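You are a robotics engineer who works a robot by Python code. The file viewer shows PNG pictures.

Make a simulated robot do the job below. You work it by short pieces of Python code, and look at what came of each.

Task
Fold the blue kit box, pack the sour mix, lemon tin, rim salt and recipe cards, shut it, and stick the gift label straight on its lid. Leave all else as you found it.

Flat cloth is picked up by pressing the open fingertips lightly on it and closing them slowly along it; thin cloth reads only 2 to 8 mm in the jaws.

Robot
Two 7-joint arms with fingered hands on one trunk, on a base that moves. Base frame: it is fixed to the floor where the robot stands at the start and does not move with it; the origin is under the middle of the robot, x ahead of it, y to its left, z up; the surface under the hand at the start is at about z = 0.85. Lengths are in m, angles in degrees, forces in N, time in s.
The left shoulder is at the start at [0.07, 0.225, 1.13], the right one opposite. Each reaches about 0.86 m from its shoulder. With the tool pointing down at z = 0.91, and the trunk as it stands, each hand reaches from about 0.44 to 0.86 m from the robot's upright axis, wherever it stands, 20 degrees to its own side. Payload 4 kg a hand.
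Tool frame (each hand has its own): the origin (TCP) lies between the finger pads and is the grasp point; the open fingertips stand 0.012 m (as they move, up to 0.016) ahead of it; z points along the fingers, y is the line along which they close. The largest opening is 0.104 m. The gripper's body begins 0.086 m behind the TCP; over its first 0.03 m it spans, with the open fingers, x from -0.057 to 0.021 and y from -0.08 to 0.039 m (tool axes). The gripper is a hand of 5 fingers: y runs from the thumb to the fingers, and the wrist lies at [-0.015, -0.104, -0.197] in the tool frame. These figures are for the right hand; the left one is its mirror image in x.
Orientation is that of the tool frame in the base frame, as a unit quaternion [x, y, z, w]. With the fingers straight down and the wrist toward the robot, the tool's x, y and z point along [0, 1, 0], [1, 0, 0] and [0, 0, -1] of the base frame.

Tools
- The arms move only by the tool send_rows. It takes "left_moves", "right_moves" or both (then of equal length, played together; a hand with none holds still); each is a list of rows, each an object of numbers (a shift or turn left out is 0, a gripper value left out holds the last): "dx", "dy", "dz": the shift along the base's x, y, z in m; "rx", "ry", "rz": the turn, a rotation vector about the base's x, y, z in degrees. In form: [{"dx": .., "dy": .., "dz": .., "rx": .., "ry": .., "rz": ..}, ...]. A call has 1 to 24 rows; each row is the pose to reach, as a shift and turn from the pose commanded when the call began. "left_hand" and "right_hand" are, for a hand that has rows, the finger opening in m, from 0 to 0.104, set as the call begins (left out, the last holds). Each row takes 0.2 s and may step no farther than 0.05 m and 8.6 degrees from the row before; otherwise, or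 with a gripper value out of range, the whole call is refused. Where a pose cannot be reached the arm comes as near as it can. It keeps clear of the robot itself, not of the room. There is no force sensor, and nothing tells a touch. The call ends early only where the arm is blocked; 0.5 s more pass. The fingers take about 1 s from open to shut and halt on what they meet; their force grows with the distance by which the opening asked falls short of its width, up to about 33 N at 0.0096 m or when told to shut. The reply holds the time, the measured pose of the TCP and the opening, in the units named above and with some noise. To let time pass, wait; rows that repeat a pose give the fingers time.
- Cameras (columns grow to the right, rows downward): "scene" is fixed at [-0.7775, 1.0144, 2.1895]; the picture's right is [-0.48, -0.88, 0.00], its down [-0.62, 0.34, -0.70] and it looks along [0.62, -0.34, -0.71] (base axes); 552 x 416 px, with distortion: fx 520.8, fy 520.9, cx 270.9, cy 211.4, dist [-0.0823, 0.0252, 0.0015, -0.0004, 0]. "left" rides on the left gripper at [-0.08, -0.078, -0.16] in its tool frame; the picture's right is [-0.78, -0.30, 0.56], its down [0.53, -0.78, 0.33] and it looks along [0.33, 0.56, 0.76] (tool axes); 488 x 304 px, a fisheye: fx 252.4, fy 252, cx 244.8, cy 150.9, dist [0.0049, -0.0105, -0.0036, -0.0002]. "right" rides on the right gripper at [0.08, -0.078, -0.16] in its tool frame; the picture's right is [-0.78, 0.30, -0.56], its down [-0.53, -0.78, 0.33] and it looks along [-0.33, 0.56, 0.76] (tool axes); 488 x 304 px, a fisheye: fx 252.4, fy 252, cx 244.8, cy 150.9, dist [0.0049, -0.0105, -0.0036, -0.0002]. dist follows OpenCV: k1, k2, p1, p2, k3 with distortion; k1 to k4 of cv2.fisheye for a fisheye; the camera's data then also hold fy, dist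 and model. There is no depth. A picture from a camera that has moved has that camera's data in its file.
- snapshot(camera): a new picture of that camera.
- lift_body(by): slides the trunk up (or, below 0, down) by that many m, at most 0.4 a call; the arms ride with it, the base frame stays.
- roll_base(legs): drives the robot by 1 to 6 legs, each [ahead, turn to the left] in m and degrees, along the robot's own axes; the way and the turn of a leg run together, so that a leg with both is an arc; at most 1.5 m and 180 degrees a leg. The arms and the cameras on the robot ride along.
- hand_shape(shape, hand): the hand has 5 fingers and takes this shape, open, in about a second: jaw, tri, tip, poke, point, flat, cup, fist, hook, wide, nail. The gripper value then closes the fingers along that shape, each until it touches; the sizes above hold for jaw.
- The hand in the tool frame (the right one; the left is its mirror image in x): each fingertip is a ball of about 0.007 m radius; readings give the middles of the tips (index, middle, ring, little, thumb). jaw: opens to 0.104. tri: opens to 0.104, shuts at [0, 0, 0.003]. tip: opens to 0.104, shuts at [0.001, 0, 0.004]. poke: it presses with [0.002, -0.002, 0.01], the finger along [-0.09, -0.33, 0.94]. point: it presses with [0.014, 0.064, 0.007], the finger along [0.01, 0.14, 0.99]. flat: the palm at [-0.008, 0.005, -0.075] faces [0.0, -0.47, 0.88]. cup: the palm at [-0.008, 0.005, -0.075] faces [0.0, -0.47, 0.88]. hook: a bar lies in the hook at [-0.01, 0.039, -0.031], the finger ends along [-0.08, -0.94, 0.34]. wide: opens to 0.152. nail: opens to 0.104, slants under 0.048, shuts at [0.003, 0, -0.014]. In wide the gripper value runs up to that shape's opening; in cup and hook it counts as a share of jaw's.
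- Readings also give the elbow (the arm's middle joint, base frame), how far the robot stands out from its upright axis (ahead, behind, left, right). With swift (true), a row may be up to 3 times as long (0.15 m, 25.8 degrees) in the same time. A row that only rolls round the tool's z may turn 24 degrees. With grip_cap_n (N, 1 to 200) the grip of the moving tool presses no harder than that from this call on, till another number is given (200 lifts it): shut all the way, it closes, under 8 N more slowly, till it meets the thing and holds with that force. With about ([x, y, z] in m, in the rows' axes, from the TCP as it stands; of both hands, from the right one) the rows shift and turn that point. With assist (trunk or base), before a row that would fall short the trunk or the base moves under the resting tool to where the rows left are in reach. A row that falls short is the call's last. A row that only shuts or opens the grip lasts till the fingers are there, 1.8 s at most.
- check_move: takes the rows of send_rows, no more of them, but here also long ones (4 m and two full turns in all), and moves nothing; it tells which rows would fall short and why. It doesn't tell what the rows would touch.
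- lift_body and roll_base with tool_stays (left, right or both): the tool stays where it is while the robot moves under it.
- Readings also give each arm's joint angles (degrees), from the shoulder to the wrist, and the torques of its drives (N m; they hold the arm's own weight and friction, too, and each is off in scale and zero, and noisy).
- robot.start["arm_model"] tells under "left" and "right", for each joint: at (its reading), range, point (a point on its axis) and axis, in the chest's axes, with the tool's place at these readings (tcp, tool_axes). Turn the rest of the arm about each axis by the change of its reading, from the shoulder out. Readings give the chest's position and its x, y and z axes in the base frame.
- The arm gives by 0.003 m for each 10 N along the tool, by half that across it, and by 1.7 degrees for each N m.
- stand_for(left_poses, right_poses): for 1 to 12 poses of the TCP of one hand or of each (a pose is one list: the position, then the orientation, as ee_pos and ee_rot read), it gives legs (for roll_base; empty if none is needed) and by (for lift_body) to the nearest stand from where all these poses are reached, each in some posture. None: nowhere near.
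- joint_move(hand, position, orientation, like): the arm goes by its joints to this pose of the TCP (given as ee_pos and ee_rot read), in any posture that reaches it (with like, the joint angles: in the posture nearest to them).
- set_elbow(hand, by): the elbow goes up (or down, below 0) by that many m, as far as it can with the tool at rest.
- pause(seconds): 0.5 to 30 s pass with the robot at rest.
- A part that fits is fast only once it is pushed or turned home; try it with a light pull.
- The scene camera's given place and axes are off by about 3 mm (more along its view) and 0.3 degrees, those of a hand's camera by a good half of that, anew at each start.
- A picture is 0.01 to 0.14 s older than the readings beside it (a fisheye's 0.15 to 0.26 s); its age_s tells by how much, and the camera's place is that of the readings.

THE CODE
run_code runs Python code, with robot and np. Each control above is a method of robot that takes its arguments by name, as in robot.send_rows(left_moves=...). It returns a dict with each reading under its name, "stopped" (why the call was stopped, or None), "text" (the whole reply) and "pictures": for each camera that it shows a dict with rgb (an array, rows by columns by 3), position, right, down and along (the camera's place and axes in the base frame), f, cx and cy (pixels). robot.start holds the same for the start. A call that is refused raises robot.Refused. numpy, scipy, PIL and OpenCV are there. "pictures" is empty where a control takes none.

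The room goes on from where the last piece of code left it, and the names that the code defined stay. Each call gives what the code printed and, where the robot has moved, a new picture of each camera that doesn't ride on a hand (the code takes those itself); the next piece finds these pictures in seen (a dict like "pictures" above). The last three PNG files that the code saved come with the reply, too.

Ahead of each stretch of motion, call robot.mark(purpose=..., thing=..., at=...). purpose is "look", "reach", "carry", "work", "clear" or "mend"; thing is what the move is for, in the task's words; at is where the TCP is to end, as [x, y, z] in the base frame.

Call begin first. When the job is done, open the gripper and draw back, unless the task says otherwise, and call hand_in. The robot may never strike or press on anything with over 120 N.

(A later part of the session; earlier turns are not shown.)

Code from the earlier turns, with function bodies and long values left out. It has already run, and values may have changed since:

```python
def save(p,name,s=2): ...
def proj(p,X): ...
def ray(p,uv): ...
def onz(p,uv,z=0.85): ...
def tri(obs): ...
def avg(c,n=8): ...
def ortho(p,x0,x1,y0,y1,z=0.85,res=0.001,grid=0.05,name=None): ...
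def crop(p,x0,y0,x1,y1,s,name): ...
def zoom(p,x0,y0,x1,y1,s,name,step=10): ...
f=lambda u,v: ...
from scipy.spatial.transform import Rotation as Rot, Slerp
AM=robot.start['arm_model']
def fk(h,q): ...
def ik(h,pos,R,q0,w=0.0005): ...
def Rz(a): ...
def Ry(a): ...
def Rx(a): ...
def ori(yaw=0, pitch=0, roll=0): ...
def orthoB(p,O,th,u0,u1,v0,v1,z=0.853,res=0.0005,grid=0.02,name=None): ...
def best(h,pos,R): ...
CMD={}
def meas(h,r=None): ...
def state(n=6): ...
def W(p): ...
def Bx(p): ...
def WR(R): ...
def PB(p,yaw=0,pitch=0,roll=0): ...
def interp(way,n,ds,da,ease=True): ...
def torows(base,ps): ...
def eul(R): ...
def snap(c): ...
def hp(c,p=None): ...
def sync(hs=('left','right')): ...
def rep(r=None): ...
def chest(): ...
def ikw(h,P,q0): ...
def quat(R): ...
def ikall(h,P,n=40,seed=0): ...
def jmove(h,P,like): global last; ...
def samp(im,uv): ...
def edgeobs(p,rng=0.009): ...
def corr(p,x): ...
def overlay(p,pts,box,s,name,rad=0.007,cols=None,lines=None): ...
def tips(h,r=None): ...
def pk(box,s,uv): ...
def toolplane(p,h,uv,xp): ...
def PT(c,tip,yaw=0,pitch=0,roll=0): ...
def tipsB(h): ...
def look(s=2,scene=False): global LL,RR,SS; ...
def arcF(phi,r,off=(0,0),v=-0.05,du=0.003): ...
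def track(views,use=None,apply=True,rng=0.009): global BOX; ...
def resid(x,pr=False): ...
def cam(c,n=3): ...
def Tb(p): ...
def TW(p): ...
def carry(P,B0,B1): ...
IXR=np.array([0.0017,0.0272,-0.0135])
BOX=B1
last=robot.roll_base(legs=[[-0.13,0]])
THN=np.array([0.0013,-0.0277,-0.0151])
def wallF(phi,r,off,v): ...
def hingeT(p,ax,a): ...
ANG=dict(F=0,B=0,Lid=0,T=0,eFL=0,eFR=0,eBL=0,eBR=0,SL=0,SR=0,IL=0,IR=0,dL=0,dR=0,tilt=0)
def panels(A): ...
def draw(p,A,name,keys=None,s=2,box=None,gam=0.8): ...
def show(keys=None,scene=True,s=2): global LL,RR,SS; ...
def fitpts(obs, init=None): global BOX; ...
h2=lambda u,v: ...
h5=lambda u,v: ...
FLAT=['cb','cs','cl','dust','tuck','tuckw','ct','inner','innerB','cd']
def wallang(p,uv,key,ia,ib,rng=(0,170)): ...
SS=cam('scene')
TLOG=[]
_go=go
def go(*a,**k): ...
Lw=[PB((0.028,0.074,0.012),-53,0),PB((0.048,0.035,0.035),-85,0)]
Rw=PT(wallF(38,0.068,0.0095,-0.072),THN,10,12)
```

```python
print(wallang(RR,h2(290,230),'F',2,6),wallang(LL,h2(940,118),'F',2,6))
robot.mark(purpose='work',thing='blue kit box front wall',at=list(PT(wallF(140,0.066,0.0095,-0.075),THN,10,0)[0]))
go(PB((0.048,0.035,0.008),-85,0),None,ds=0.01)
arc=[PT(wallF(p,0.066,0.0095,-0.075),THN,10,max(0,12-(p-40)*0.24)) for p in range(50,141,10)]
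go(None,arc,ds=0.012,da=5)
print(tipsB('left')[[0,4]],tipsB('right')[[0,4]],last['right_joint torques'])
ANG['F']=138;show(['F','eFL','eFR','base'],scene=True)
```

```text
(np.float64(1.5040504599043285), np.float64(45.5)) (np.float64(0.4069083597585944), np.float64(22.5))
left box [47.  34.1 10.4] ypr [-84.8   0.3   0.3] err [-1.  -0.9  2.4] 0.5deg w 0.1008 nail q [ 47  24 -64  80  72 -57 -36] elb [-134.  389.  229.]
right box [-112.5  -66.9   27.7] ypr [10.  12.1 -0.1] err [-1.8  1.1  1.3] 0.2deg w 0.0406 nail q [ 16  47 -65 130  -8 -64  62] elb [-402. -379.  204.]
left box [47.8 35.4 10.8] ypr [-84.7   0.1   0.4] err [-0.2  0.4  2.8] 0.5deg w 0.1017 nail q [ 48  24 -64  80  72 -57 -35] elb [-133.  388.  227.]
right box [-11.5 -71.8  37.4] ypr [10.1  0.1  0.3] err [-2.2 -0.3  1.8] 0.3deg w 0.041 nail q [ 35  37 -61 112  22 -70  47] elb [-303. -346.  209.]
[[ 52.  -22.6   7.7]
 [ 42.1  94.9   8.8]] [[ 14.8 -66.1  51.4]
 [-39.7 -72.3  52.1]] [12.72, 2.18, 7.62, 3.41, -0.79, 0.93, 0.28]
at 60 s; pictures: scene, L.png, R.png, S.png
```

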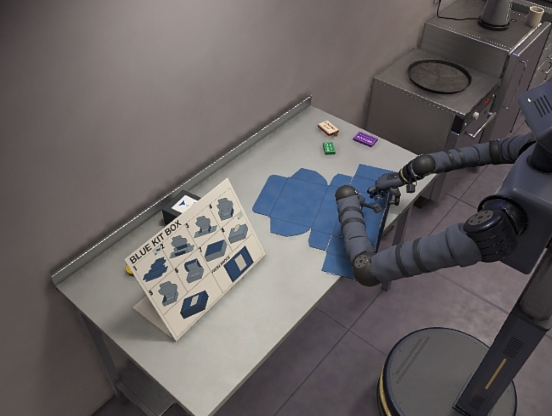

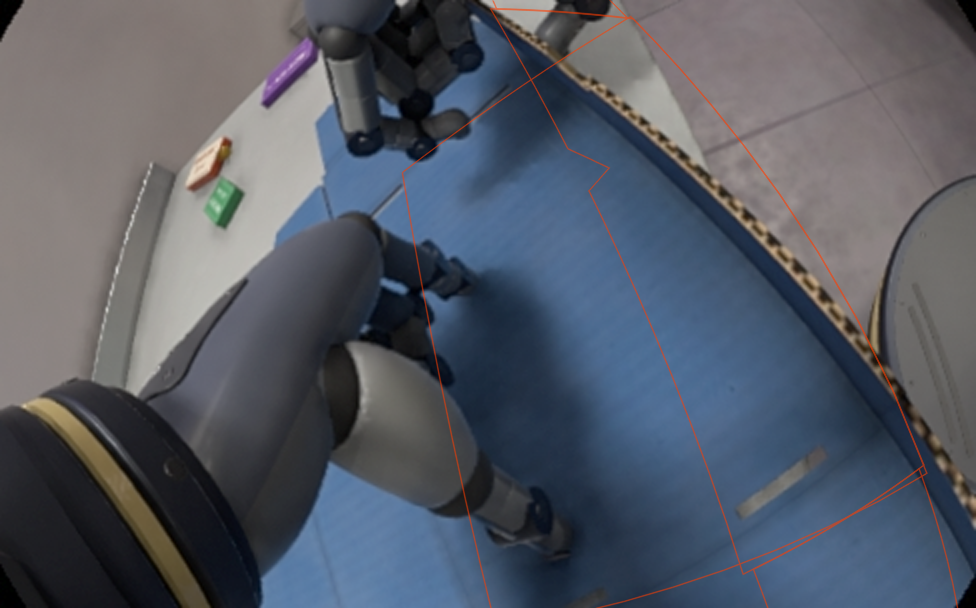

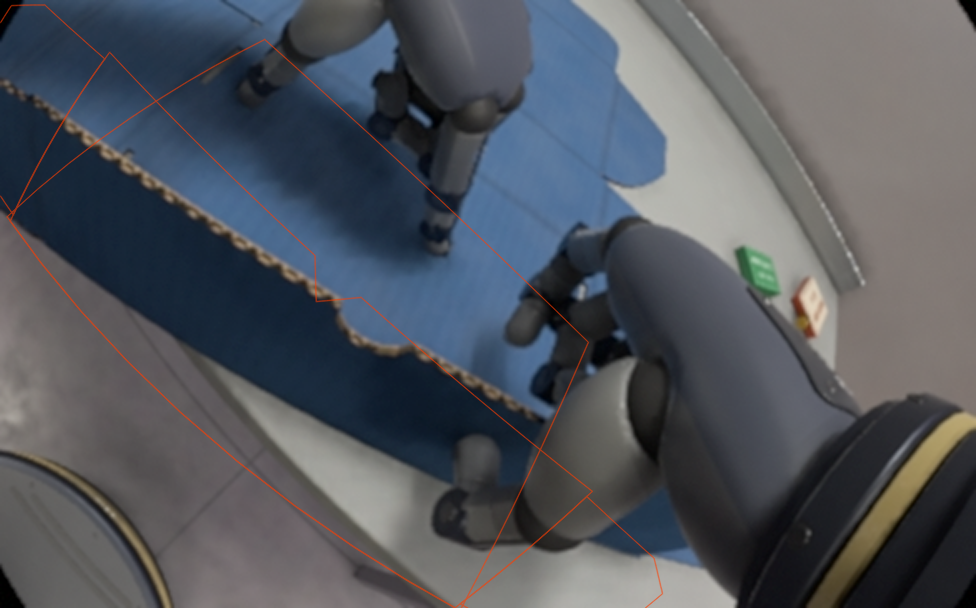

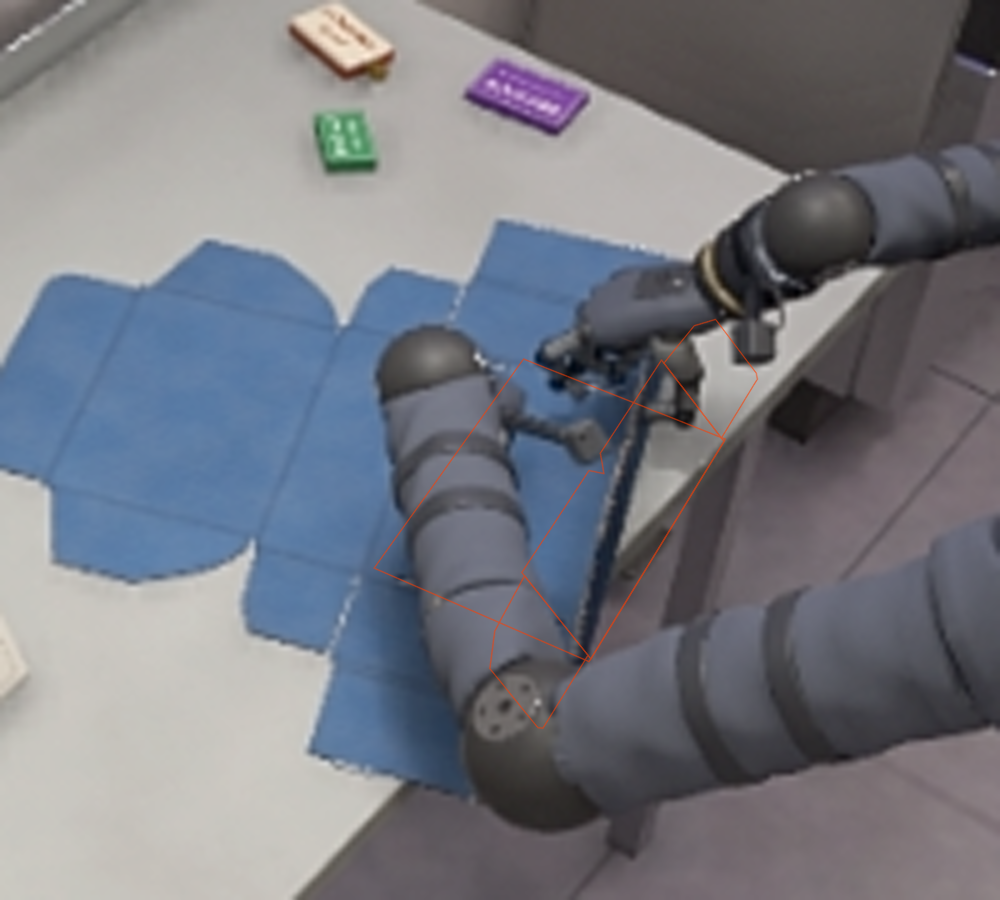

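```python
fitpts([(SS,h5(341,326),(0.159,-0.116)),(SS,h5(252,537),(0.159,0.116)),(SS,h5(499,221),(0.076,-0.286)),(SS,h5(310,751),(0.076,0.286))])
track([LL,RR,SS],use=FLAT,rng=0.008)
print(Tb(BOX['O']),BOX['th']);rep()
print(wallang(LL,h2(760,232),'F',2,6),wallang(RR,h2(200,215),'F',2,6))
print(tipsB('left')[[0,4]],tipsB('right')[[0,4]])
ANG['F']=80
print('T',[Tb(W(p)).round(3) for p in panels(ANG)['T'][[2,4]]],[Tb(W(p)).round(3) for p in panels(ANG)['dL'][[3,4]]],'board',Tb([0.215,0.486,0.85]),Tb([0.395,0.564,0.85]))
# gravity model from the readings so far
def jac(h,q,pt=None):
    m=AM[h];R=np.eye(3);t=np.zeros(3);ax=[];ps=[];fr=[]
    for i in range(7):
        a=np.array(m['axis'][i]);a/=np.linalg.norm(a);p=np.array(m['point'][i])
        ax.append(R@a);ps.append(R@p+t)
        Ri=Rot.from_rotvec(a*np.radians(q[i]-m['at'][i])).as_matrix()
        t=t+R@(p-Ri@p);R=R@Ri
    return np.array(ax),np.array(ps),R@np.array(m['tcp'])+t,R@np.array(m['tool_axes']).T
def gbasis(h,q):
    ax,ps,tcp,Rt=jac(h,q);z=np.array([0,0,9.81]);sx=1 if h=='right' else -1
    def tq(P,n): return np.array([np.cross(ax[i],P-ps[i])@z if i<n else 0 for i in range(7)])
    return np.stack([tq(ps[3],3),tq(ps[5],5),tq(tcp,7),tq(tcp+Rt[:,1]*0.1,7)-tq(tcp,7),tq(tcp+Rt[:,0]*0.1*sx,7)-tq(tcp,7)],1)
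FREE=[('left',[-5.1,61.0,47.7,122.6,72.9,-102.6,10.0],[4.99,12.37,3.94,1.92,-0.2,0.58,0.03]),('right',[93.8,11.6,-73.7,81.6,-123.3,92.9,-115.6],[19.12,0.79,7.86,-0.26,-0.58,-0.57,0.07]),
('left',[-23.6,121.5,30.4,136.9,79.0,-48.1,60.6],[8.41,6.74,4.46,-3.45,-0.59,0.31,0.04]),('right',[11,30,-63,127,-19,-85,67],[6.7,1.46,3.37,5.33,-0.73,0.16,0.17]),('right',[10,49,-66,127,-26,-49,69],[5.29,5.46,4.63,4.61,-0.4,0.06,0.12])]
FREE+=[('right',*TLOG[i]['right']) for i in (0,1,2,3)]+[('left',*TLOG[i]['left']) for i in (1,2)]
Ag=np.concatenate([gbasis(h,q) for h,q,t in FREE]);bg=np.concatenate([t for h,q,t in FREE]);wg=np.tile([1,1,1.5,1.5,5,5,8],len(FREE))
GM=np.linalg.lstsq(Ag*wg[:,None],bg*wg,rcond=None)[0];print(GM);print((bg-Ag@GM).reshape(-1,7).round(2))
def force(h,q=None,tau=None,tip=(0,0,0)):
    q=last[h+'_joint angles'] if q is None else q;tau=last[h+'_joint torques'] if tau is None else tau
    ax,ps,tcp,Rt=jac(h,q);P=tcp+Rt@np.array(tip);J=np.array([np.cross(ax[i],P-ps[i]) for i in range(7)]);w=np.array([1,1,1.5,1.5,5,5,8])
    F=np.linalg.lstsq(J*w[:,None],(np.array(tau)-gbasis(h,q)@GM)*w,rcond=None)[0]
    return (chest()[1]@F@Rz(BOX['th'])).round(1)
print('right now',force('right',tip=THN),'left now',force('left'))
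print('right at 89',force('right',[35,41,-66,123,22,-71,48],[11.95,3.53,8.33,2.68,-0.89,0.64,0.23],THN))
print('nail push',force('right',[10,30,-64,124,-21,-83,69],[6.85,0.94,5.21,4.16,-1.01,0.45,0.24],THN),force('right',[8,31,-65,126,-23,-83,70],[5.5,2.6,2.7,4.81,-0.36,-0.01,0.25],THN))
```

```text
fit [0.0942 0.0071 0.    ] 41.68424156674813 [-3.1  0.7 -3.2 -1.6  4.2 -2.1  2.   2.9]
n 83 rms px 0.52 shift [-0.6 -0.7  0. ] dth -0.33
[0.0938 0.0063 0.    ] 41.35425083177469
left box [24.  32.9 10.8] ypr [-96.6   0.1   0.4] err [-0.1  0.4  2.8] 0.5deg w 0.1017 nail q [ 48  24 -64  80  72 -57 -35] elb [-81. 415. 227.]
right box [-55.9 -59.9  37.4] ypr [-1.7  0.1  0.3] err [-2.2  0.2  1.8] 0.3deg w 0.041 nail q [ 35  37 -61 112  22 -70  47] elb [-398. -269.  209.]
(np.float64(1.0443210103820109), np.float64(97.5)) (np.float64(2.9975816466612013), np.float64(96.0))
[[ 16.3 -24.7   7.7]
 [ 30.7  92.3   8.8]] [[-29.  -59.7  51.4]
 [-83.7 -54.6  52.1]]
T [array([0.404, 0.239, 0.001]), array([0.427, 0.228, 0.001])] [array([0.243, 0.257, 0.001]), array([0.299, 0.278, 0.001])] board [0.2428 0.369  0.    ] [0.4388 0.3776 0.    ]
[2.854  1.8714 0.1489 0.5331 0.0608]
[[ 0.25 -0.97 -0.78  0.89 -0.14 -0.1  -0.02]
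 [ 0.55  0.58  0.99 -0.42  0.   -0.22  0.02]
 [ 0.12 -0.74 -0.9  -0.76 -0.21 -0.08 -0.01]
 [ 0.7   0.09  0.6  -0.58 -0.11 -0.18  0.12]
 [ 0.06  0.22  1.29 -1.26  0.06 -0.25  0.05]
 [ 0.54  0.2   1.42 -0.51  0.02 -0.39  0.21]
 [ 0.72  0.1   1.3  -0.58 -0.03 -0.03  0.05]
 [ 1.17  0.1   1.29 -0.42 -0.07 -0.19  0.11]
 [ 0.49 -0.24  1.32 -1.32 -0.12 -0.12  0.14]
 [-0.64  0.33 -0.98  1.48 -0.08 -0.03  0.01]
 [-0.19 -0.12 -1.21  1.37 -0.18 -0.06  0.05]]
right now [ 4.5 -0.  -0.6] left now [-3.2 -0.6 -5.4]
right at 89 [ 4.1 -1.4  0.4]
nail push [ 6.6 -1.3 -4.7] [ 1.1 -0.6 -3.7]
at 60 s; pictures: none, as the robot has not moved
```

```python
def cur(h):
    p,R=CMD[h];return Bx(p),eul(R)
p,e=cur('left')
go(PB((p[0],p[1],0.002),e[0],-1.5),None,ds=0.004)
print(force('left'),tipsB('left')[[0,4]])
arc=[PT(wallF(p,0.066,0.0095,-0.06),THN,-4,0) for p in (105,115,125,135,142)]
robot.mark(purpose='work',thing='blue kit box front wall',at=list(arc[-1][0]))
go(None,arc,ds=0.008,da=5)
print(tipsB('left')[[0,4]],tipsB('right')[[0,4]],force('left'),force('right',tip=THN))
ANG['F']=138;show(['F','eFL','eFR','base'],scene=True)
```

```text
left box [23.6 33.3  9.8] ypr [-96.8  -0.7   0.4] err [-0.5  0.8  7.8] 0.9deg w 0.1036 nail q [ 48  23 -64  80  72 -57 -36] elb [-83. 413. 226.]
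right box [-54.6 -58.3  37.9] ypr [-1.8  0.3  0.2] err [-1.   1.7  2.3] 0.4deg w 0.041 nail q [ 35  37 -61 112  22 -70  47] elb [-398. -269.  209.]
[ -2.2  -2.3 -13.4] [[ 15.8 -26.6   7.1]
 [ 30.2  91.8   8.1]]
left box [23.8 32.1 10.4] ypr [-96.6  -0.6   0.5] err [-0.4 -0.3  8.4] 1.0deg w 0.1038 nail q [ 48  23 -64  79  71 -57 -35] elb [-82. 411. 228.]
right box [-12.8 -61.1  38.1] ypr [-3.9  0.  -0. ] err [-5.3  2.1  4.1] 0.1deg w 0.0416 nail q [ 39  31 -60 103  23 -70  45] elb [-366. -253.  210.]
[[ 17.  -27.2   8.1]
 [ 30.1  90.7   8.7]] [[ 14.1 -62.   52. ]
 [-40.7 -55.4  54. ]] [ -3.7  -2.9 -12.7] [ 6.6  0.5 -1.1]
at 63 s; pictures: scene, L.png, R.png, S.png
```

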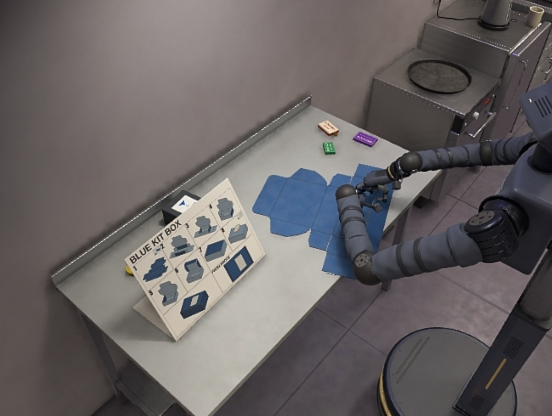

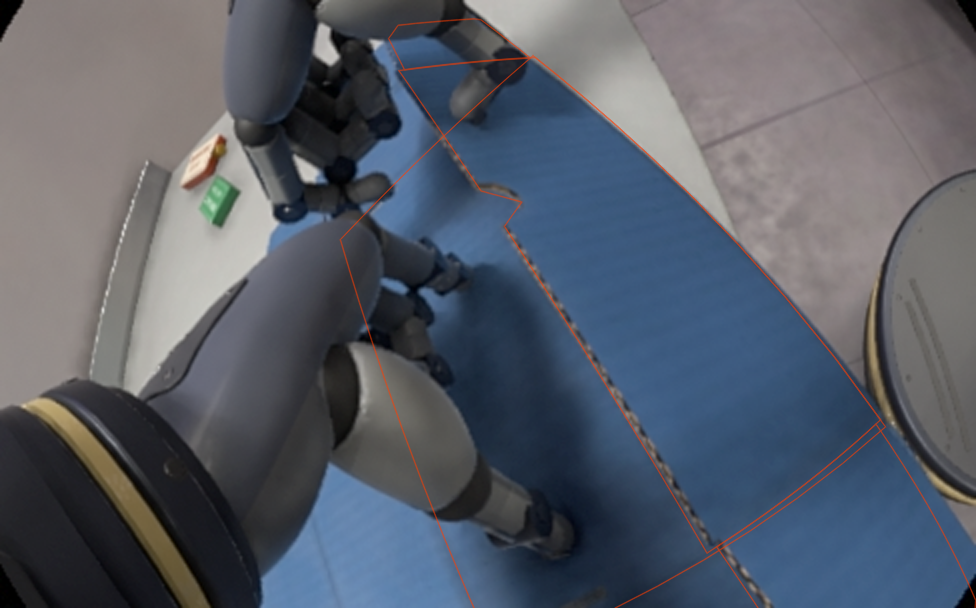

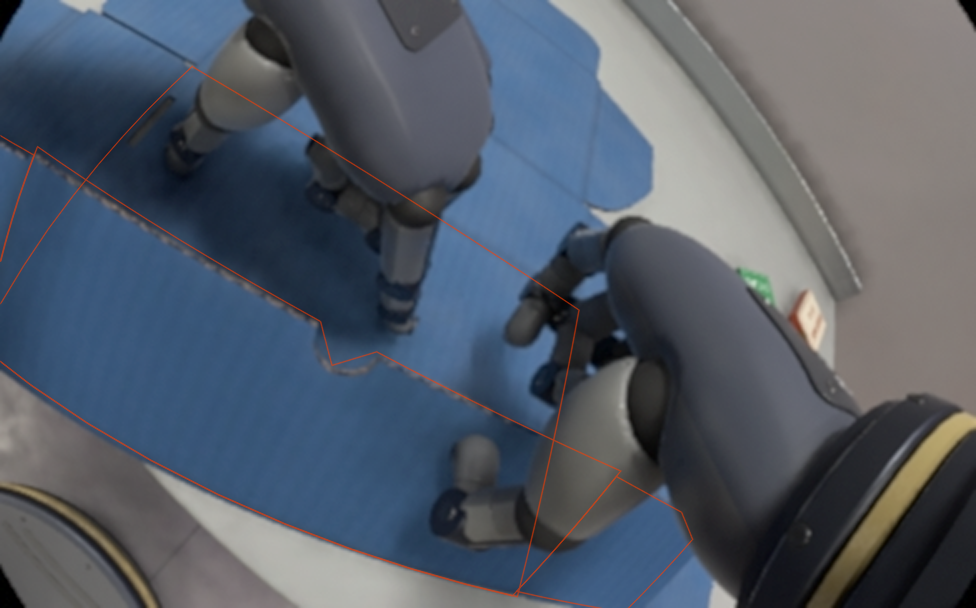

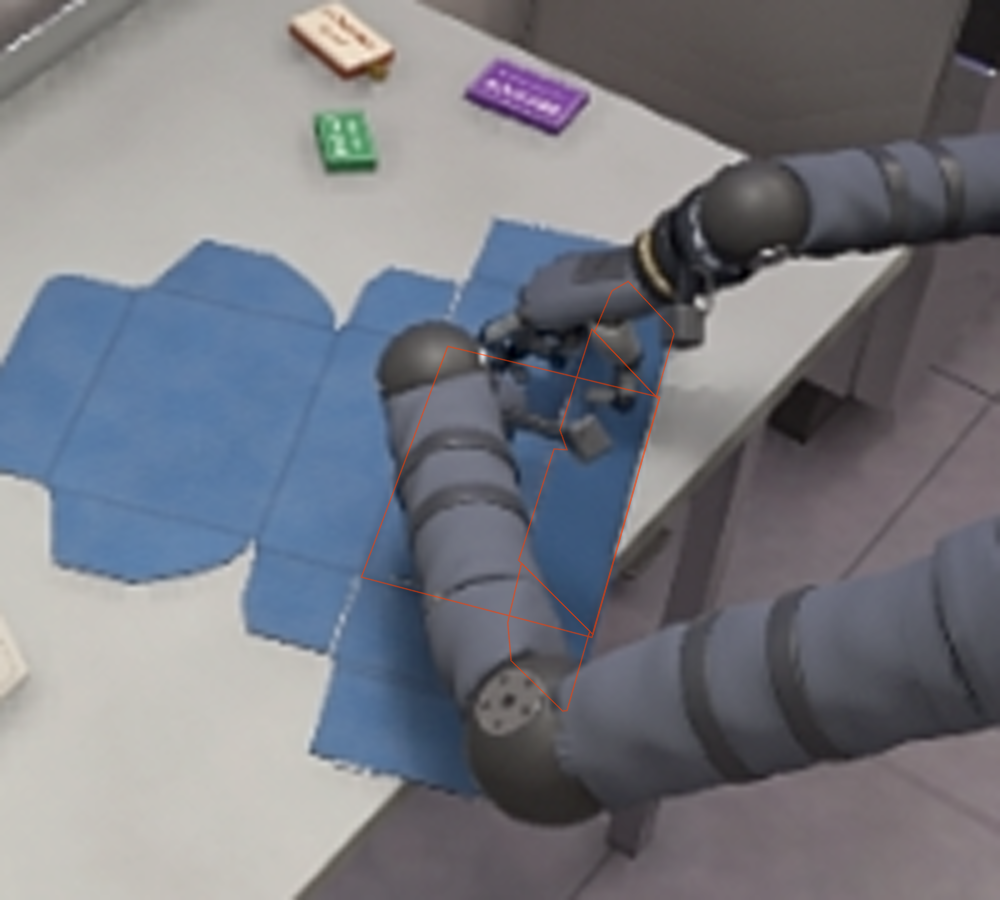

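```python
arc=[PT(wallF(p,r,0.0095,-0.06),THN,-4,0) for p,r in ((130,0.067),(115,0.069),(100,0.071),(85,0.073),(68,0.075))]
robot.mark(purpose='clear',thing='blue kit box front wall',at=list(arc[-1][0]))
go(None,arc,ds=0.012,da=5)
print(tipsB('right')[[0,1,4]],force('left'),force('right',tip=THN))
ANG['F']=85;show(['F','eFL','eFR','base'],scene=False)
```

```text
left box [23.1 32.5 10.6] ypr [-96.5  -0.6   0.3] err [-1.1  0.   8.6] 1.0deg w 0.0963 nail q [ 48  23 -64  79  71 -57 -35] elb [-83. 412. 230.]
right box [-92.  -62.1  56. ] ypr [-3.8  0.4 -0. ] err [-1.4  1.1  4.1] 0.4deg w 0.0403 nail q [ 33  41 -60 122  20 -75  52] elb [-422. -283.  215.]
[[ -65.2  -62.9   70.2]
 [ -96.6  -71.2  104.1]
 [-119.6  -58.9   70.4]] [ -2.6  -3.1 -14.1] [ 0.7 -0.3 -3.3]
at 69 s; pictures: scene, L.png, R.png
```

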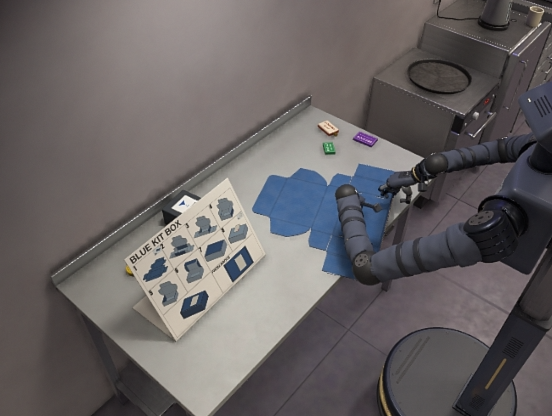

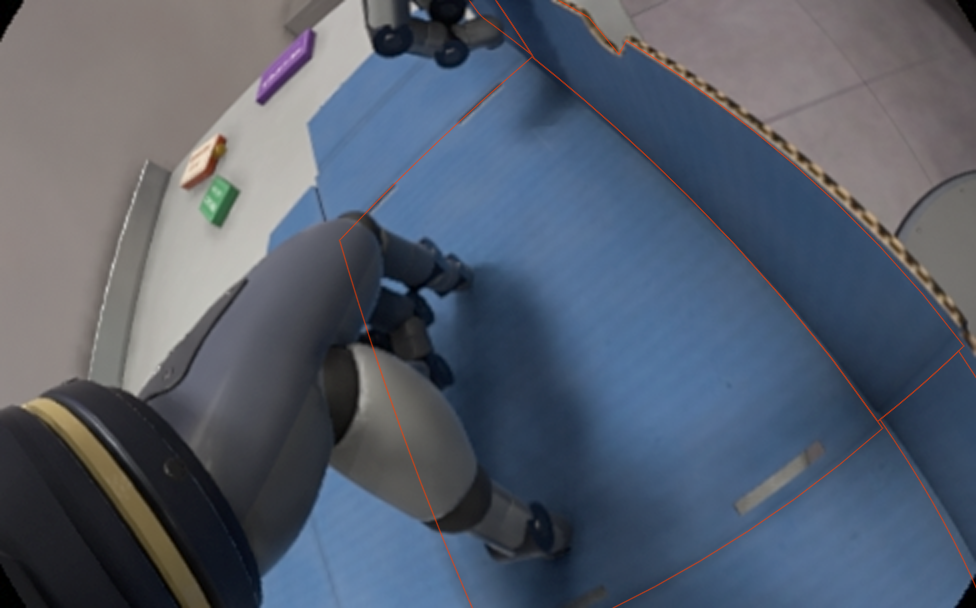

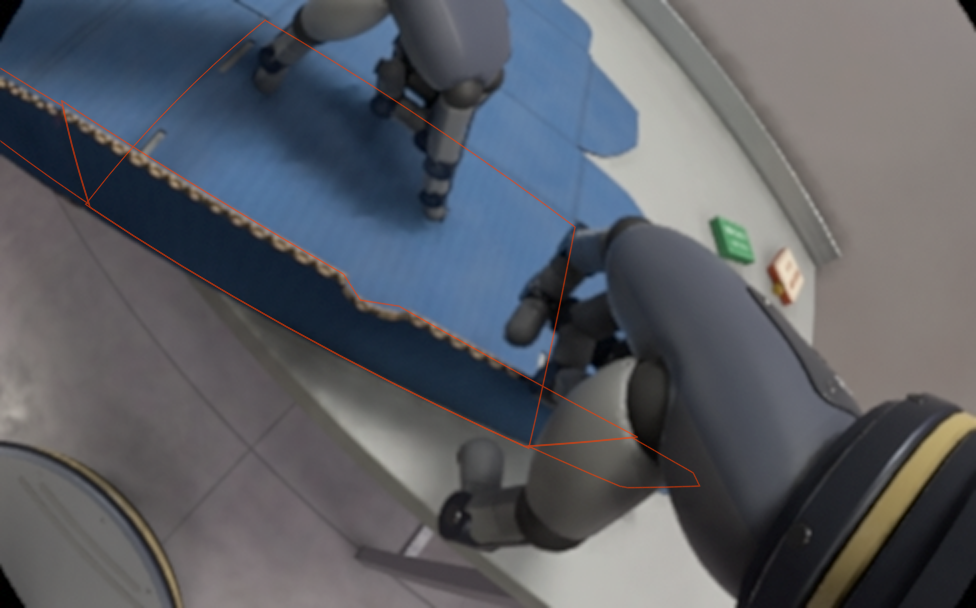

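```python
print(wallang(LL,h2(800,155),'F',2,6),wallang(RR,h2(220,214),'F',2,6))
arc=[PT(wallF(p,r,0.0095,-0.06),THN,-4,0) for p,r in ((85,0.068),(100,0.066),(115,0.066),(130,0.066),(140,0.066),(148,0.066))]
robot.mark(purpose='work',thing='blue kit box front wall',at=list(arc[-1][0]))
go(None,arc,ds=0.014,da=5)
print(tipsB('right')[[0,4]],force('left'),force('right',tip=THN))
La=cam('left');Ra=cam('right')
arc=[PT(wallF(p,r,0.0095,-0.06),THN,-4,0) for p,r in ((130,0.067),(115,0.069),(100,0.07),(85,0.07),(72,0.07))]
robot.mark(purpose='clear',thing='blue kit box front wall',at=list(arc[-1][0]))
go(None,arc,ds=0.014,da=5)
ANG['F']=88;show(['F','eFL','eFR','base'],scene=False)
draw(La,dict(ANG,F=142),'a.png',['F','base'])
```

```text
(np.float64(1.5167608696961026), np.float64(83.0)) (np.float64(0.7357325921245979), np.float64(82.5))
left box [21.7 31.1 10.3] ypr [-96.5  -0.7   0.4] err [-2.5 -1.4  8.3] 0.9deg w 0.0948 nail q [ 48  23 -64  79  71 -57 -35] elb [-84. 408. 228.]
right box [ -7.6 -62.4  35.2] ypr [-3.8  0.1 -0.1] err [-4.9  0.8  6.3] 0.2deg w 0.0407 nail q [ 40  31 -61 102  23 -69  46] elb [-362. -250.  211.]
[[ 19.1 -63.5  48.9]
 [-37.1 -60.1  49.6]] [ -4.2  -1.7 -11.7] [ 8.7 -0.8 -8.2]
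left box [24.  31.7 10.1] ypr [-96.8  -0.8   0.3] err [-0.2 -0.8  8.1] 0.7deg w 0.0944 nail q [ 48  23 -64  79  71 -57 -36] elb [-84. 408. 228.]
right box [-85.2 -62.3  55.3] ypr [-3.8  0.8 -0.1] err [-0.9  1.   5.8] 0.8deg w 0.0404 nail q [ 33  40 -60 120  20 -74  51] elb [-420. -277.  218.]
at 79 s; pictures: scene, L.png, R.png, a.png
```

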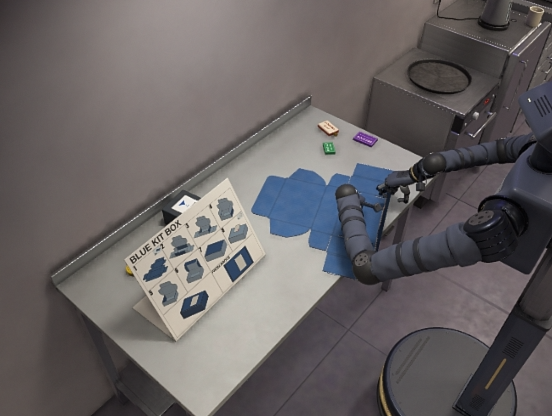

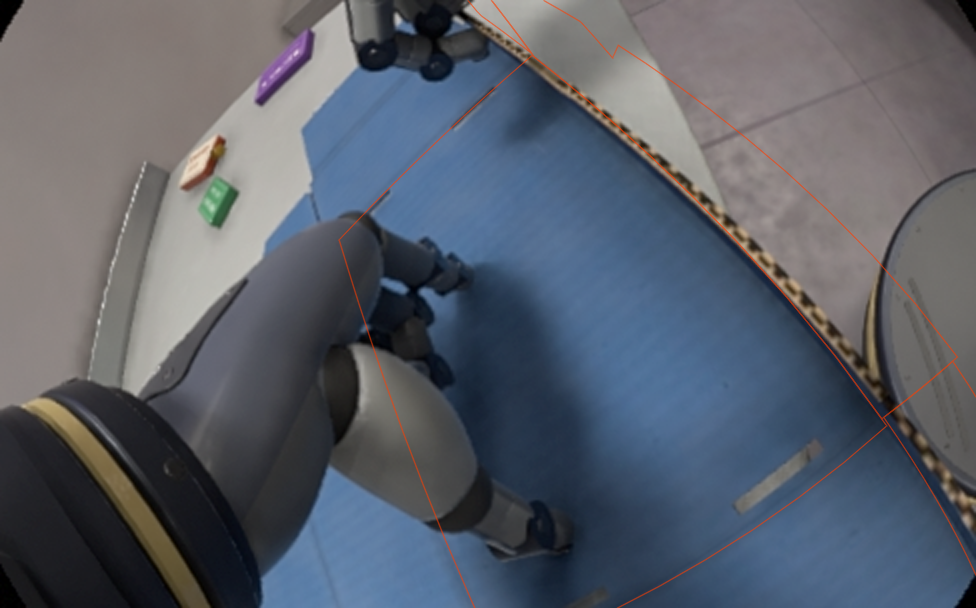

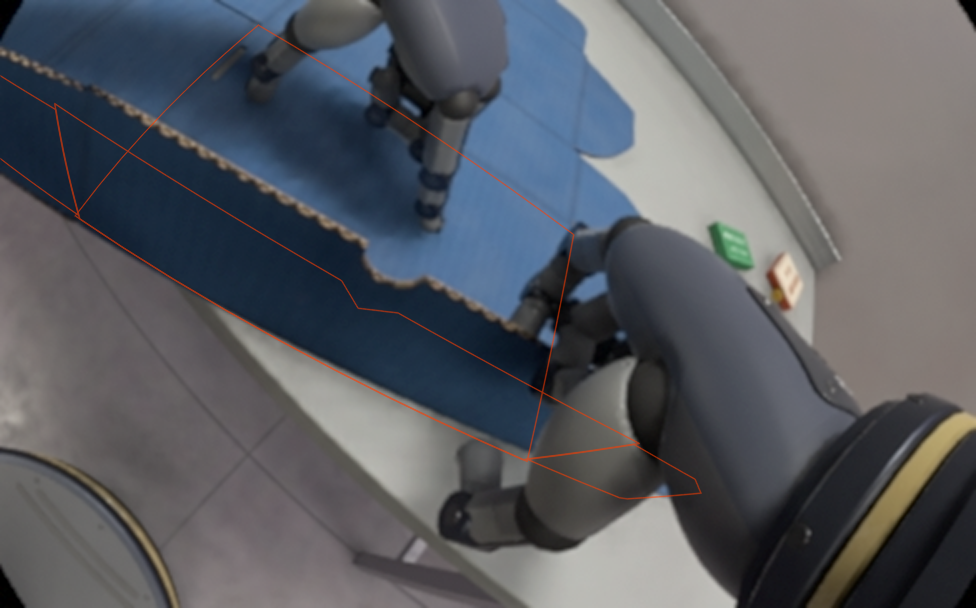

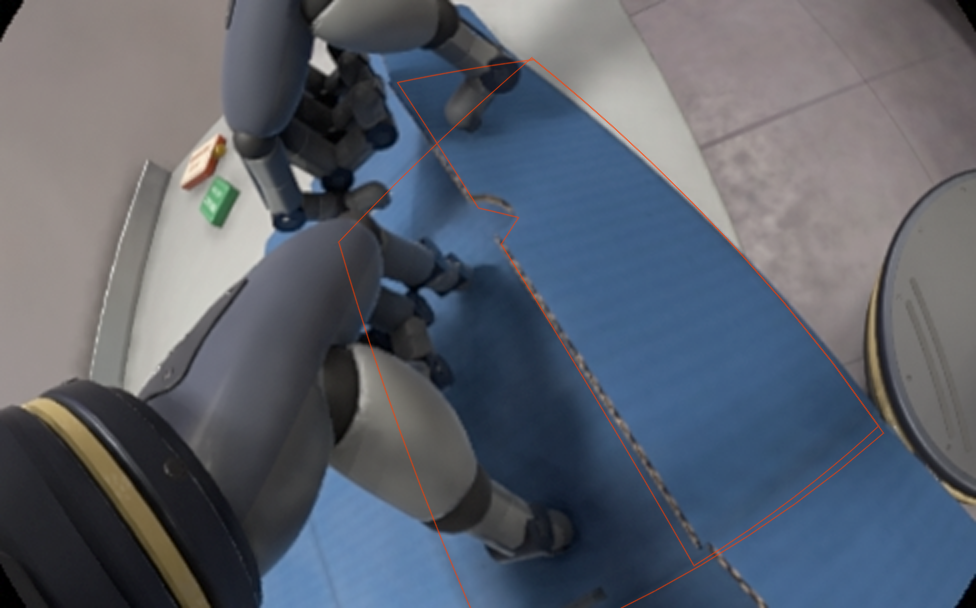

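```python
print(wallang(LL,h2(760,255),'F',2,6),wallang(RR,h2(220,162),'F',2,6))
p,e=cur('right')
go(None,PB(p+[-0.003,0,0.03],e[0],0),ds=0.015)
show(['F','eFL','eFR','base'],scene=False)
```

```text
(np.float64(2.563615423319923), np.float64(100.0)) (np.float64(1.749391521004254), np.float64(98.0))
left box [24.2 31.7 10.1] ypr [-96.8  -0.8   0.3] err [ 0.1 -0.8  8.1] 0.7deg w 0.0944 nail q [ 48  23 -64  79  71 -57 -36] elb [-84. 408. 228.]
right box [-86.5 -63.3  80.4] ypr [-3.9  0.3 -0. ] err [ 0.8 -0.   0.8] 0.3deg w 0.0404 nail q [ 35  41 -59 123  23 -78  51] elb [-412. -284.  226.]
at 86 s; pictures: scene, L.png, R.png
```

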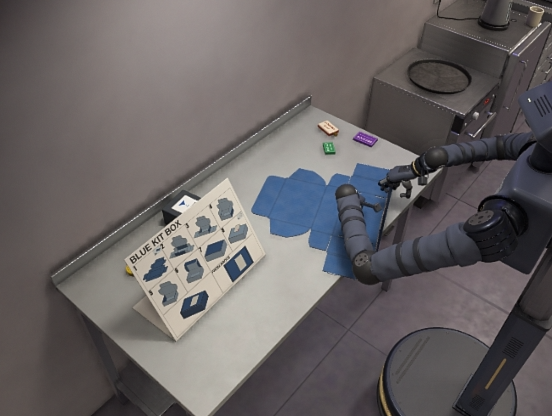

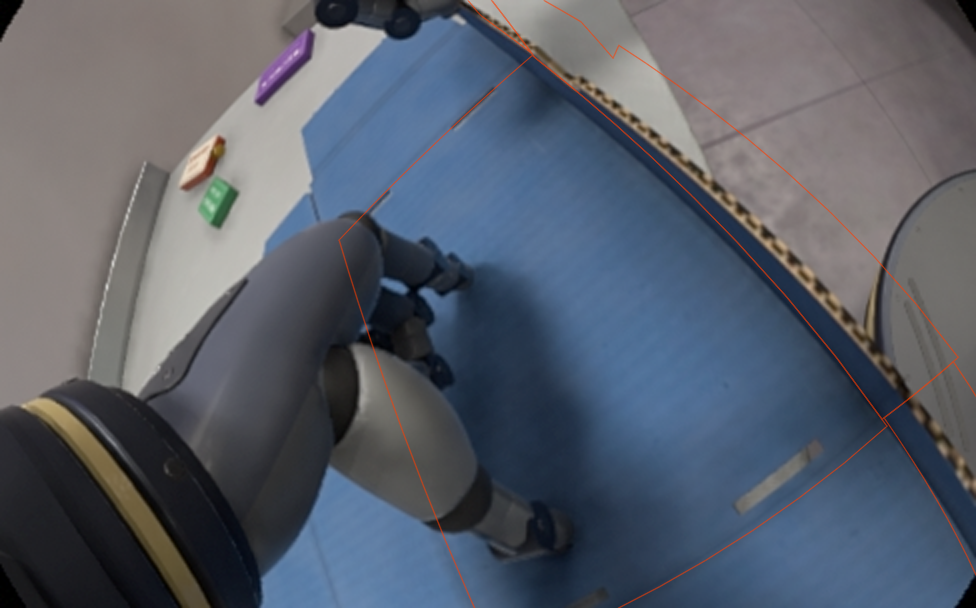

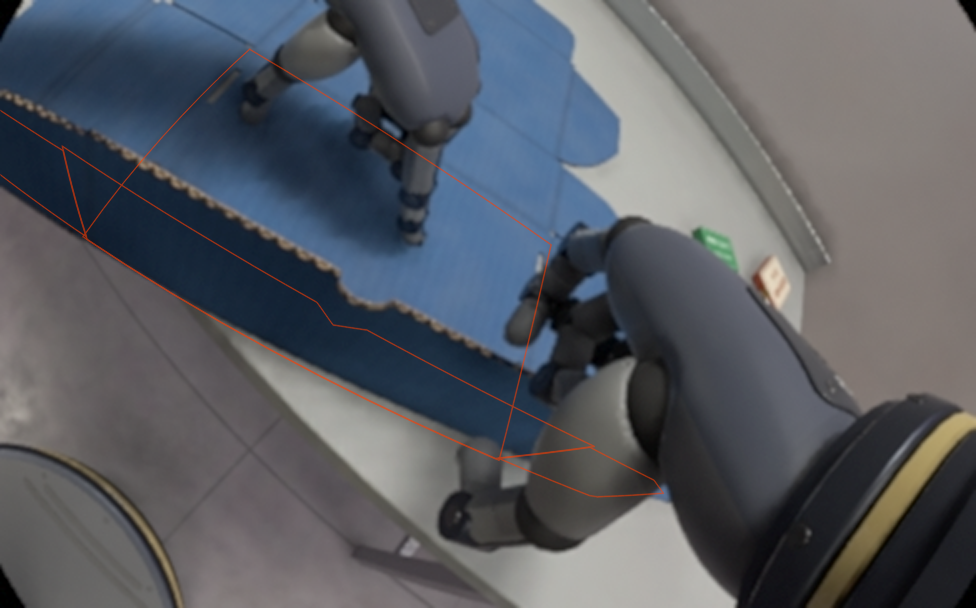

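```python
track([LL,RR],use=FLAT,rng=0.006)
print(wallang(LL,h2(760,235),'F',2,6),wallang(RR,h2(220,205),'F',2,6))
def aF(p,r=0.067): return PT(wallF(p,r,-0.0085,-0.07),IXR,-4,max(0,(90-p)*0.65))
way=[PT((-0.055,-0.07,0.068),IXR,-4,0)]+[aF(p) for p in (95,85,75,65,55,43)]
go(None,way,check=True)
robot.mark(purpose='mend',thing='blue kit box front wall, bent back to square',at=list(way[-1][0]))
go(None,way,ds=0.014,da=5)
print(tipsB('right')[[0,4]],force('right',tip=IXR));La=cam('left',1);Ra=cam('right',1)
go(None,[aF(p) for p in (55,70,85,100)],ds=0.016,da=6)
ANG['F']=90;show(['F','eFL','eFR','base'],scene=False)
draw(Ra,dict(ANG,F=45),'a.png',['F','base'])
```

```text
n 20 rms px 0.36 shift [ 4.  -1.9  0. ] dth 1.71
(np.float64(4.716315026355392), np.float64(97.0)) (np.float64(0.8372045600530404), np.float64(96.0))
6 rows; every row is in reach
right fingertips at the last pose, as now bent (base frame): [[0.165, -0.042, 0.903], [0.137, -0.076, 0.916], [0.143, -0.094, 0.921], [0.146, -0.105, 0.927], [0.128, -0.072, 0.876]]
left box [20.7 32.9 10. ] ypr [-98.5  -0.9   0.3] err [-0.5 -0.8  8. ] 0.7deg w 0.0941 nail q [ 48  23 -64  79  71 -58 -35] elb [-74. 415. 230.]
right box [-141.4  -70.5   29. ] ypr [-4.1 30.7  0. ] err [-0.4  0.1  1.5] 0.2deg w 0.0414 nail q [  1  51 -54 124 -38 -44  79] elb [-574. -255.  206.]
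[[-124.2  -70.9   55.5]
 [-172.8  -67.2   27.5]] [ 5.4 -1.3 -1.8]
left box [20.8 32.8 10. ] ypr [-98.4  -0.8   0.3] err [-0.4 -0.9  8. ] 0.7deg w 0.0941 nail q [ 48  23 -64  79  71 -58 -35] elb [-73. 414. 229.]
right box [-89.1 -69.1  52.2] ypr [-4.1  0.3 -0.1] err [-0.6  0.7  0.2] 0.4deg w 0.0405 nail q [ 34  42 -60 119  23 -72  49] elb [-431. -272.  223.]
at 97 s; pictures: scene, L.png, R.png, a.png
```

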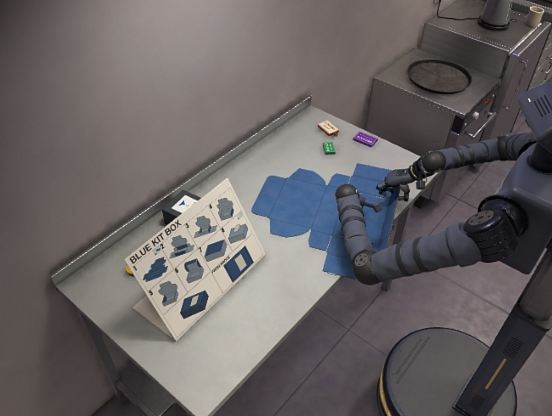

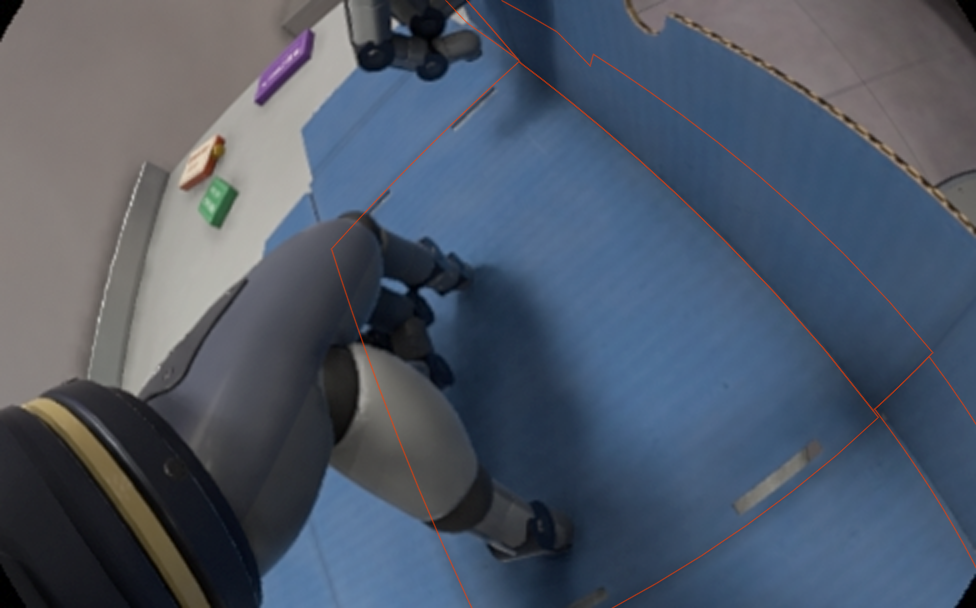

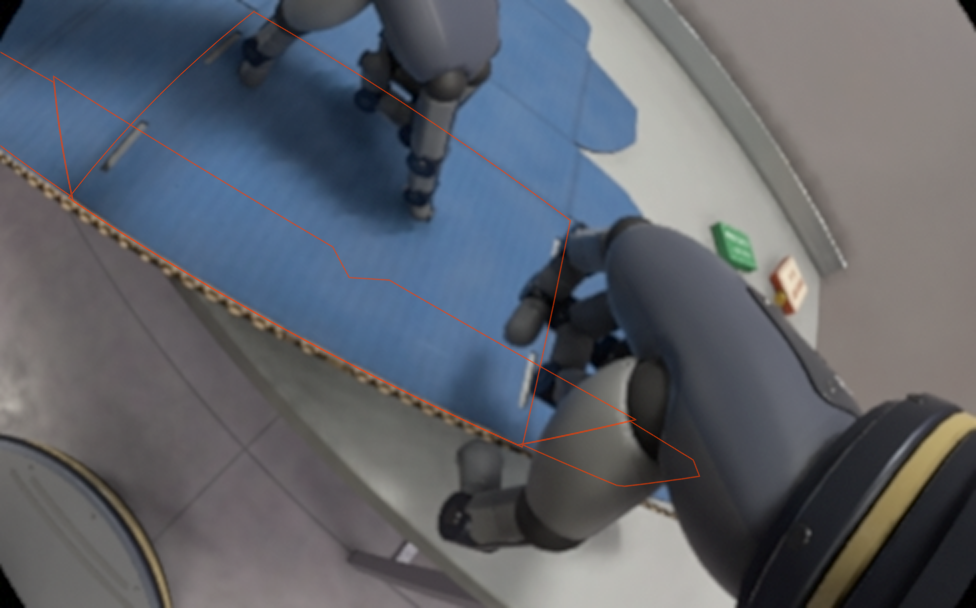

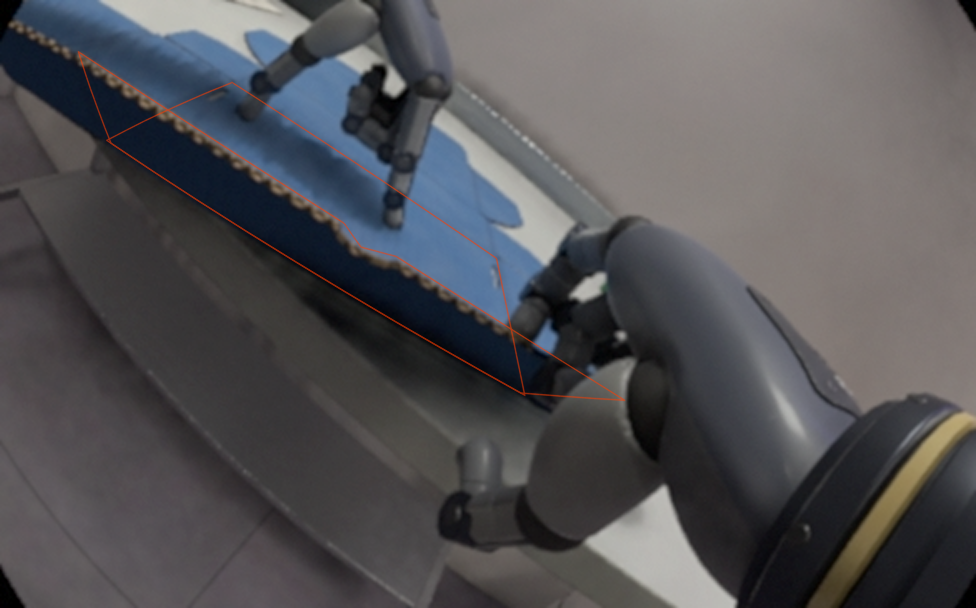

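```python
SS=cam('scene');track([LL,RR,SS,Ra],use=FLAT,rng=0.008)
print(Tb(BOX['O']),BOX['th'],wallang(LL,h2(830,105),'F',2,6),wallang(RR,h2(220,302),'F',2,6))
arc=[PT(wallF(p,r,0.0095,-0.06),THN,-4,0) for p,r in ((70,0.069),(85,0.068),(100,0.067),(115,0.066),(130,0.066),(142,0.066))]
robot.mark(purpose='work',thing='blue kit box front wall',at=list(arc[-1][0]))
import time
t0=last['time_s']
go(None,arc,ds=0.014,da=5,quiet=True);t1=last['time_s']
La=cam('left',1);F1=force('right',tip=THN)
arc=[PT(wallF(p,r,0.0095,-0.06),THN,-4,0) for p,r in ((130,0.068),(115,0.071),(100,0.074),(88,0.078))]+[PT((-0.112,-0.06,0.088),THN,-4,0)]
robot.mark(purpose='clear',thing='blue kit box front wall',at=list(arc[-1][0]))
go(None,arc,ds=0.014,da=5);print(t0,t1,last['time_s'],F1)
ANG['F']=90;show(['F','eFL','eFR','base'],scene=False)
draw(La,dict(ANG,F=136),'a.png',['F','base'])
```

```text
n 102 rms px 0.29 shift [-0.4  0.2  0. ] dth 0.07
[0.0978 0.0059 0.    ] 43.135373694249196 (np.float64(2.712259077049683), np.float64(69.0)) (np.float64(1.0370126900983616), np.float64(68.0))
left box [21.  32.4  9.3] ypr [-98.7  -0.9   0.3] err [-0.7 -1.1  7.3] 0.7deg w 0.0941 nail q [ 48  23 -64  79  71 -57 -36] elb [-74. 416. 229.]
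right box [-84.4 -63.4  73.9] ypr [-4.2  0.4 -0.3] err [ 0.1 -0.2  1. ] 0.5deg w 0.0406 nail q [ 36  41 -59 121  24 -75  49] elb [-422. -272.  225.]
94.4 102.2 104.8 [ 8.9 -0.1 -4.1]
at 107 s; pictures: scene, L.png, R.png, a.png
```

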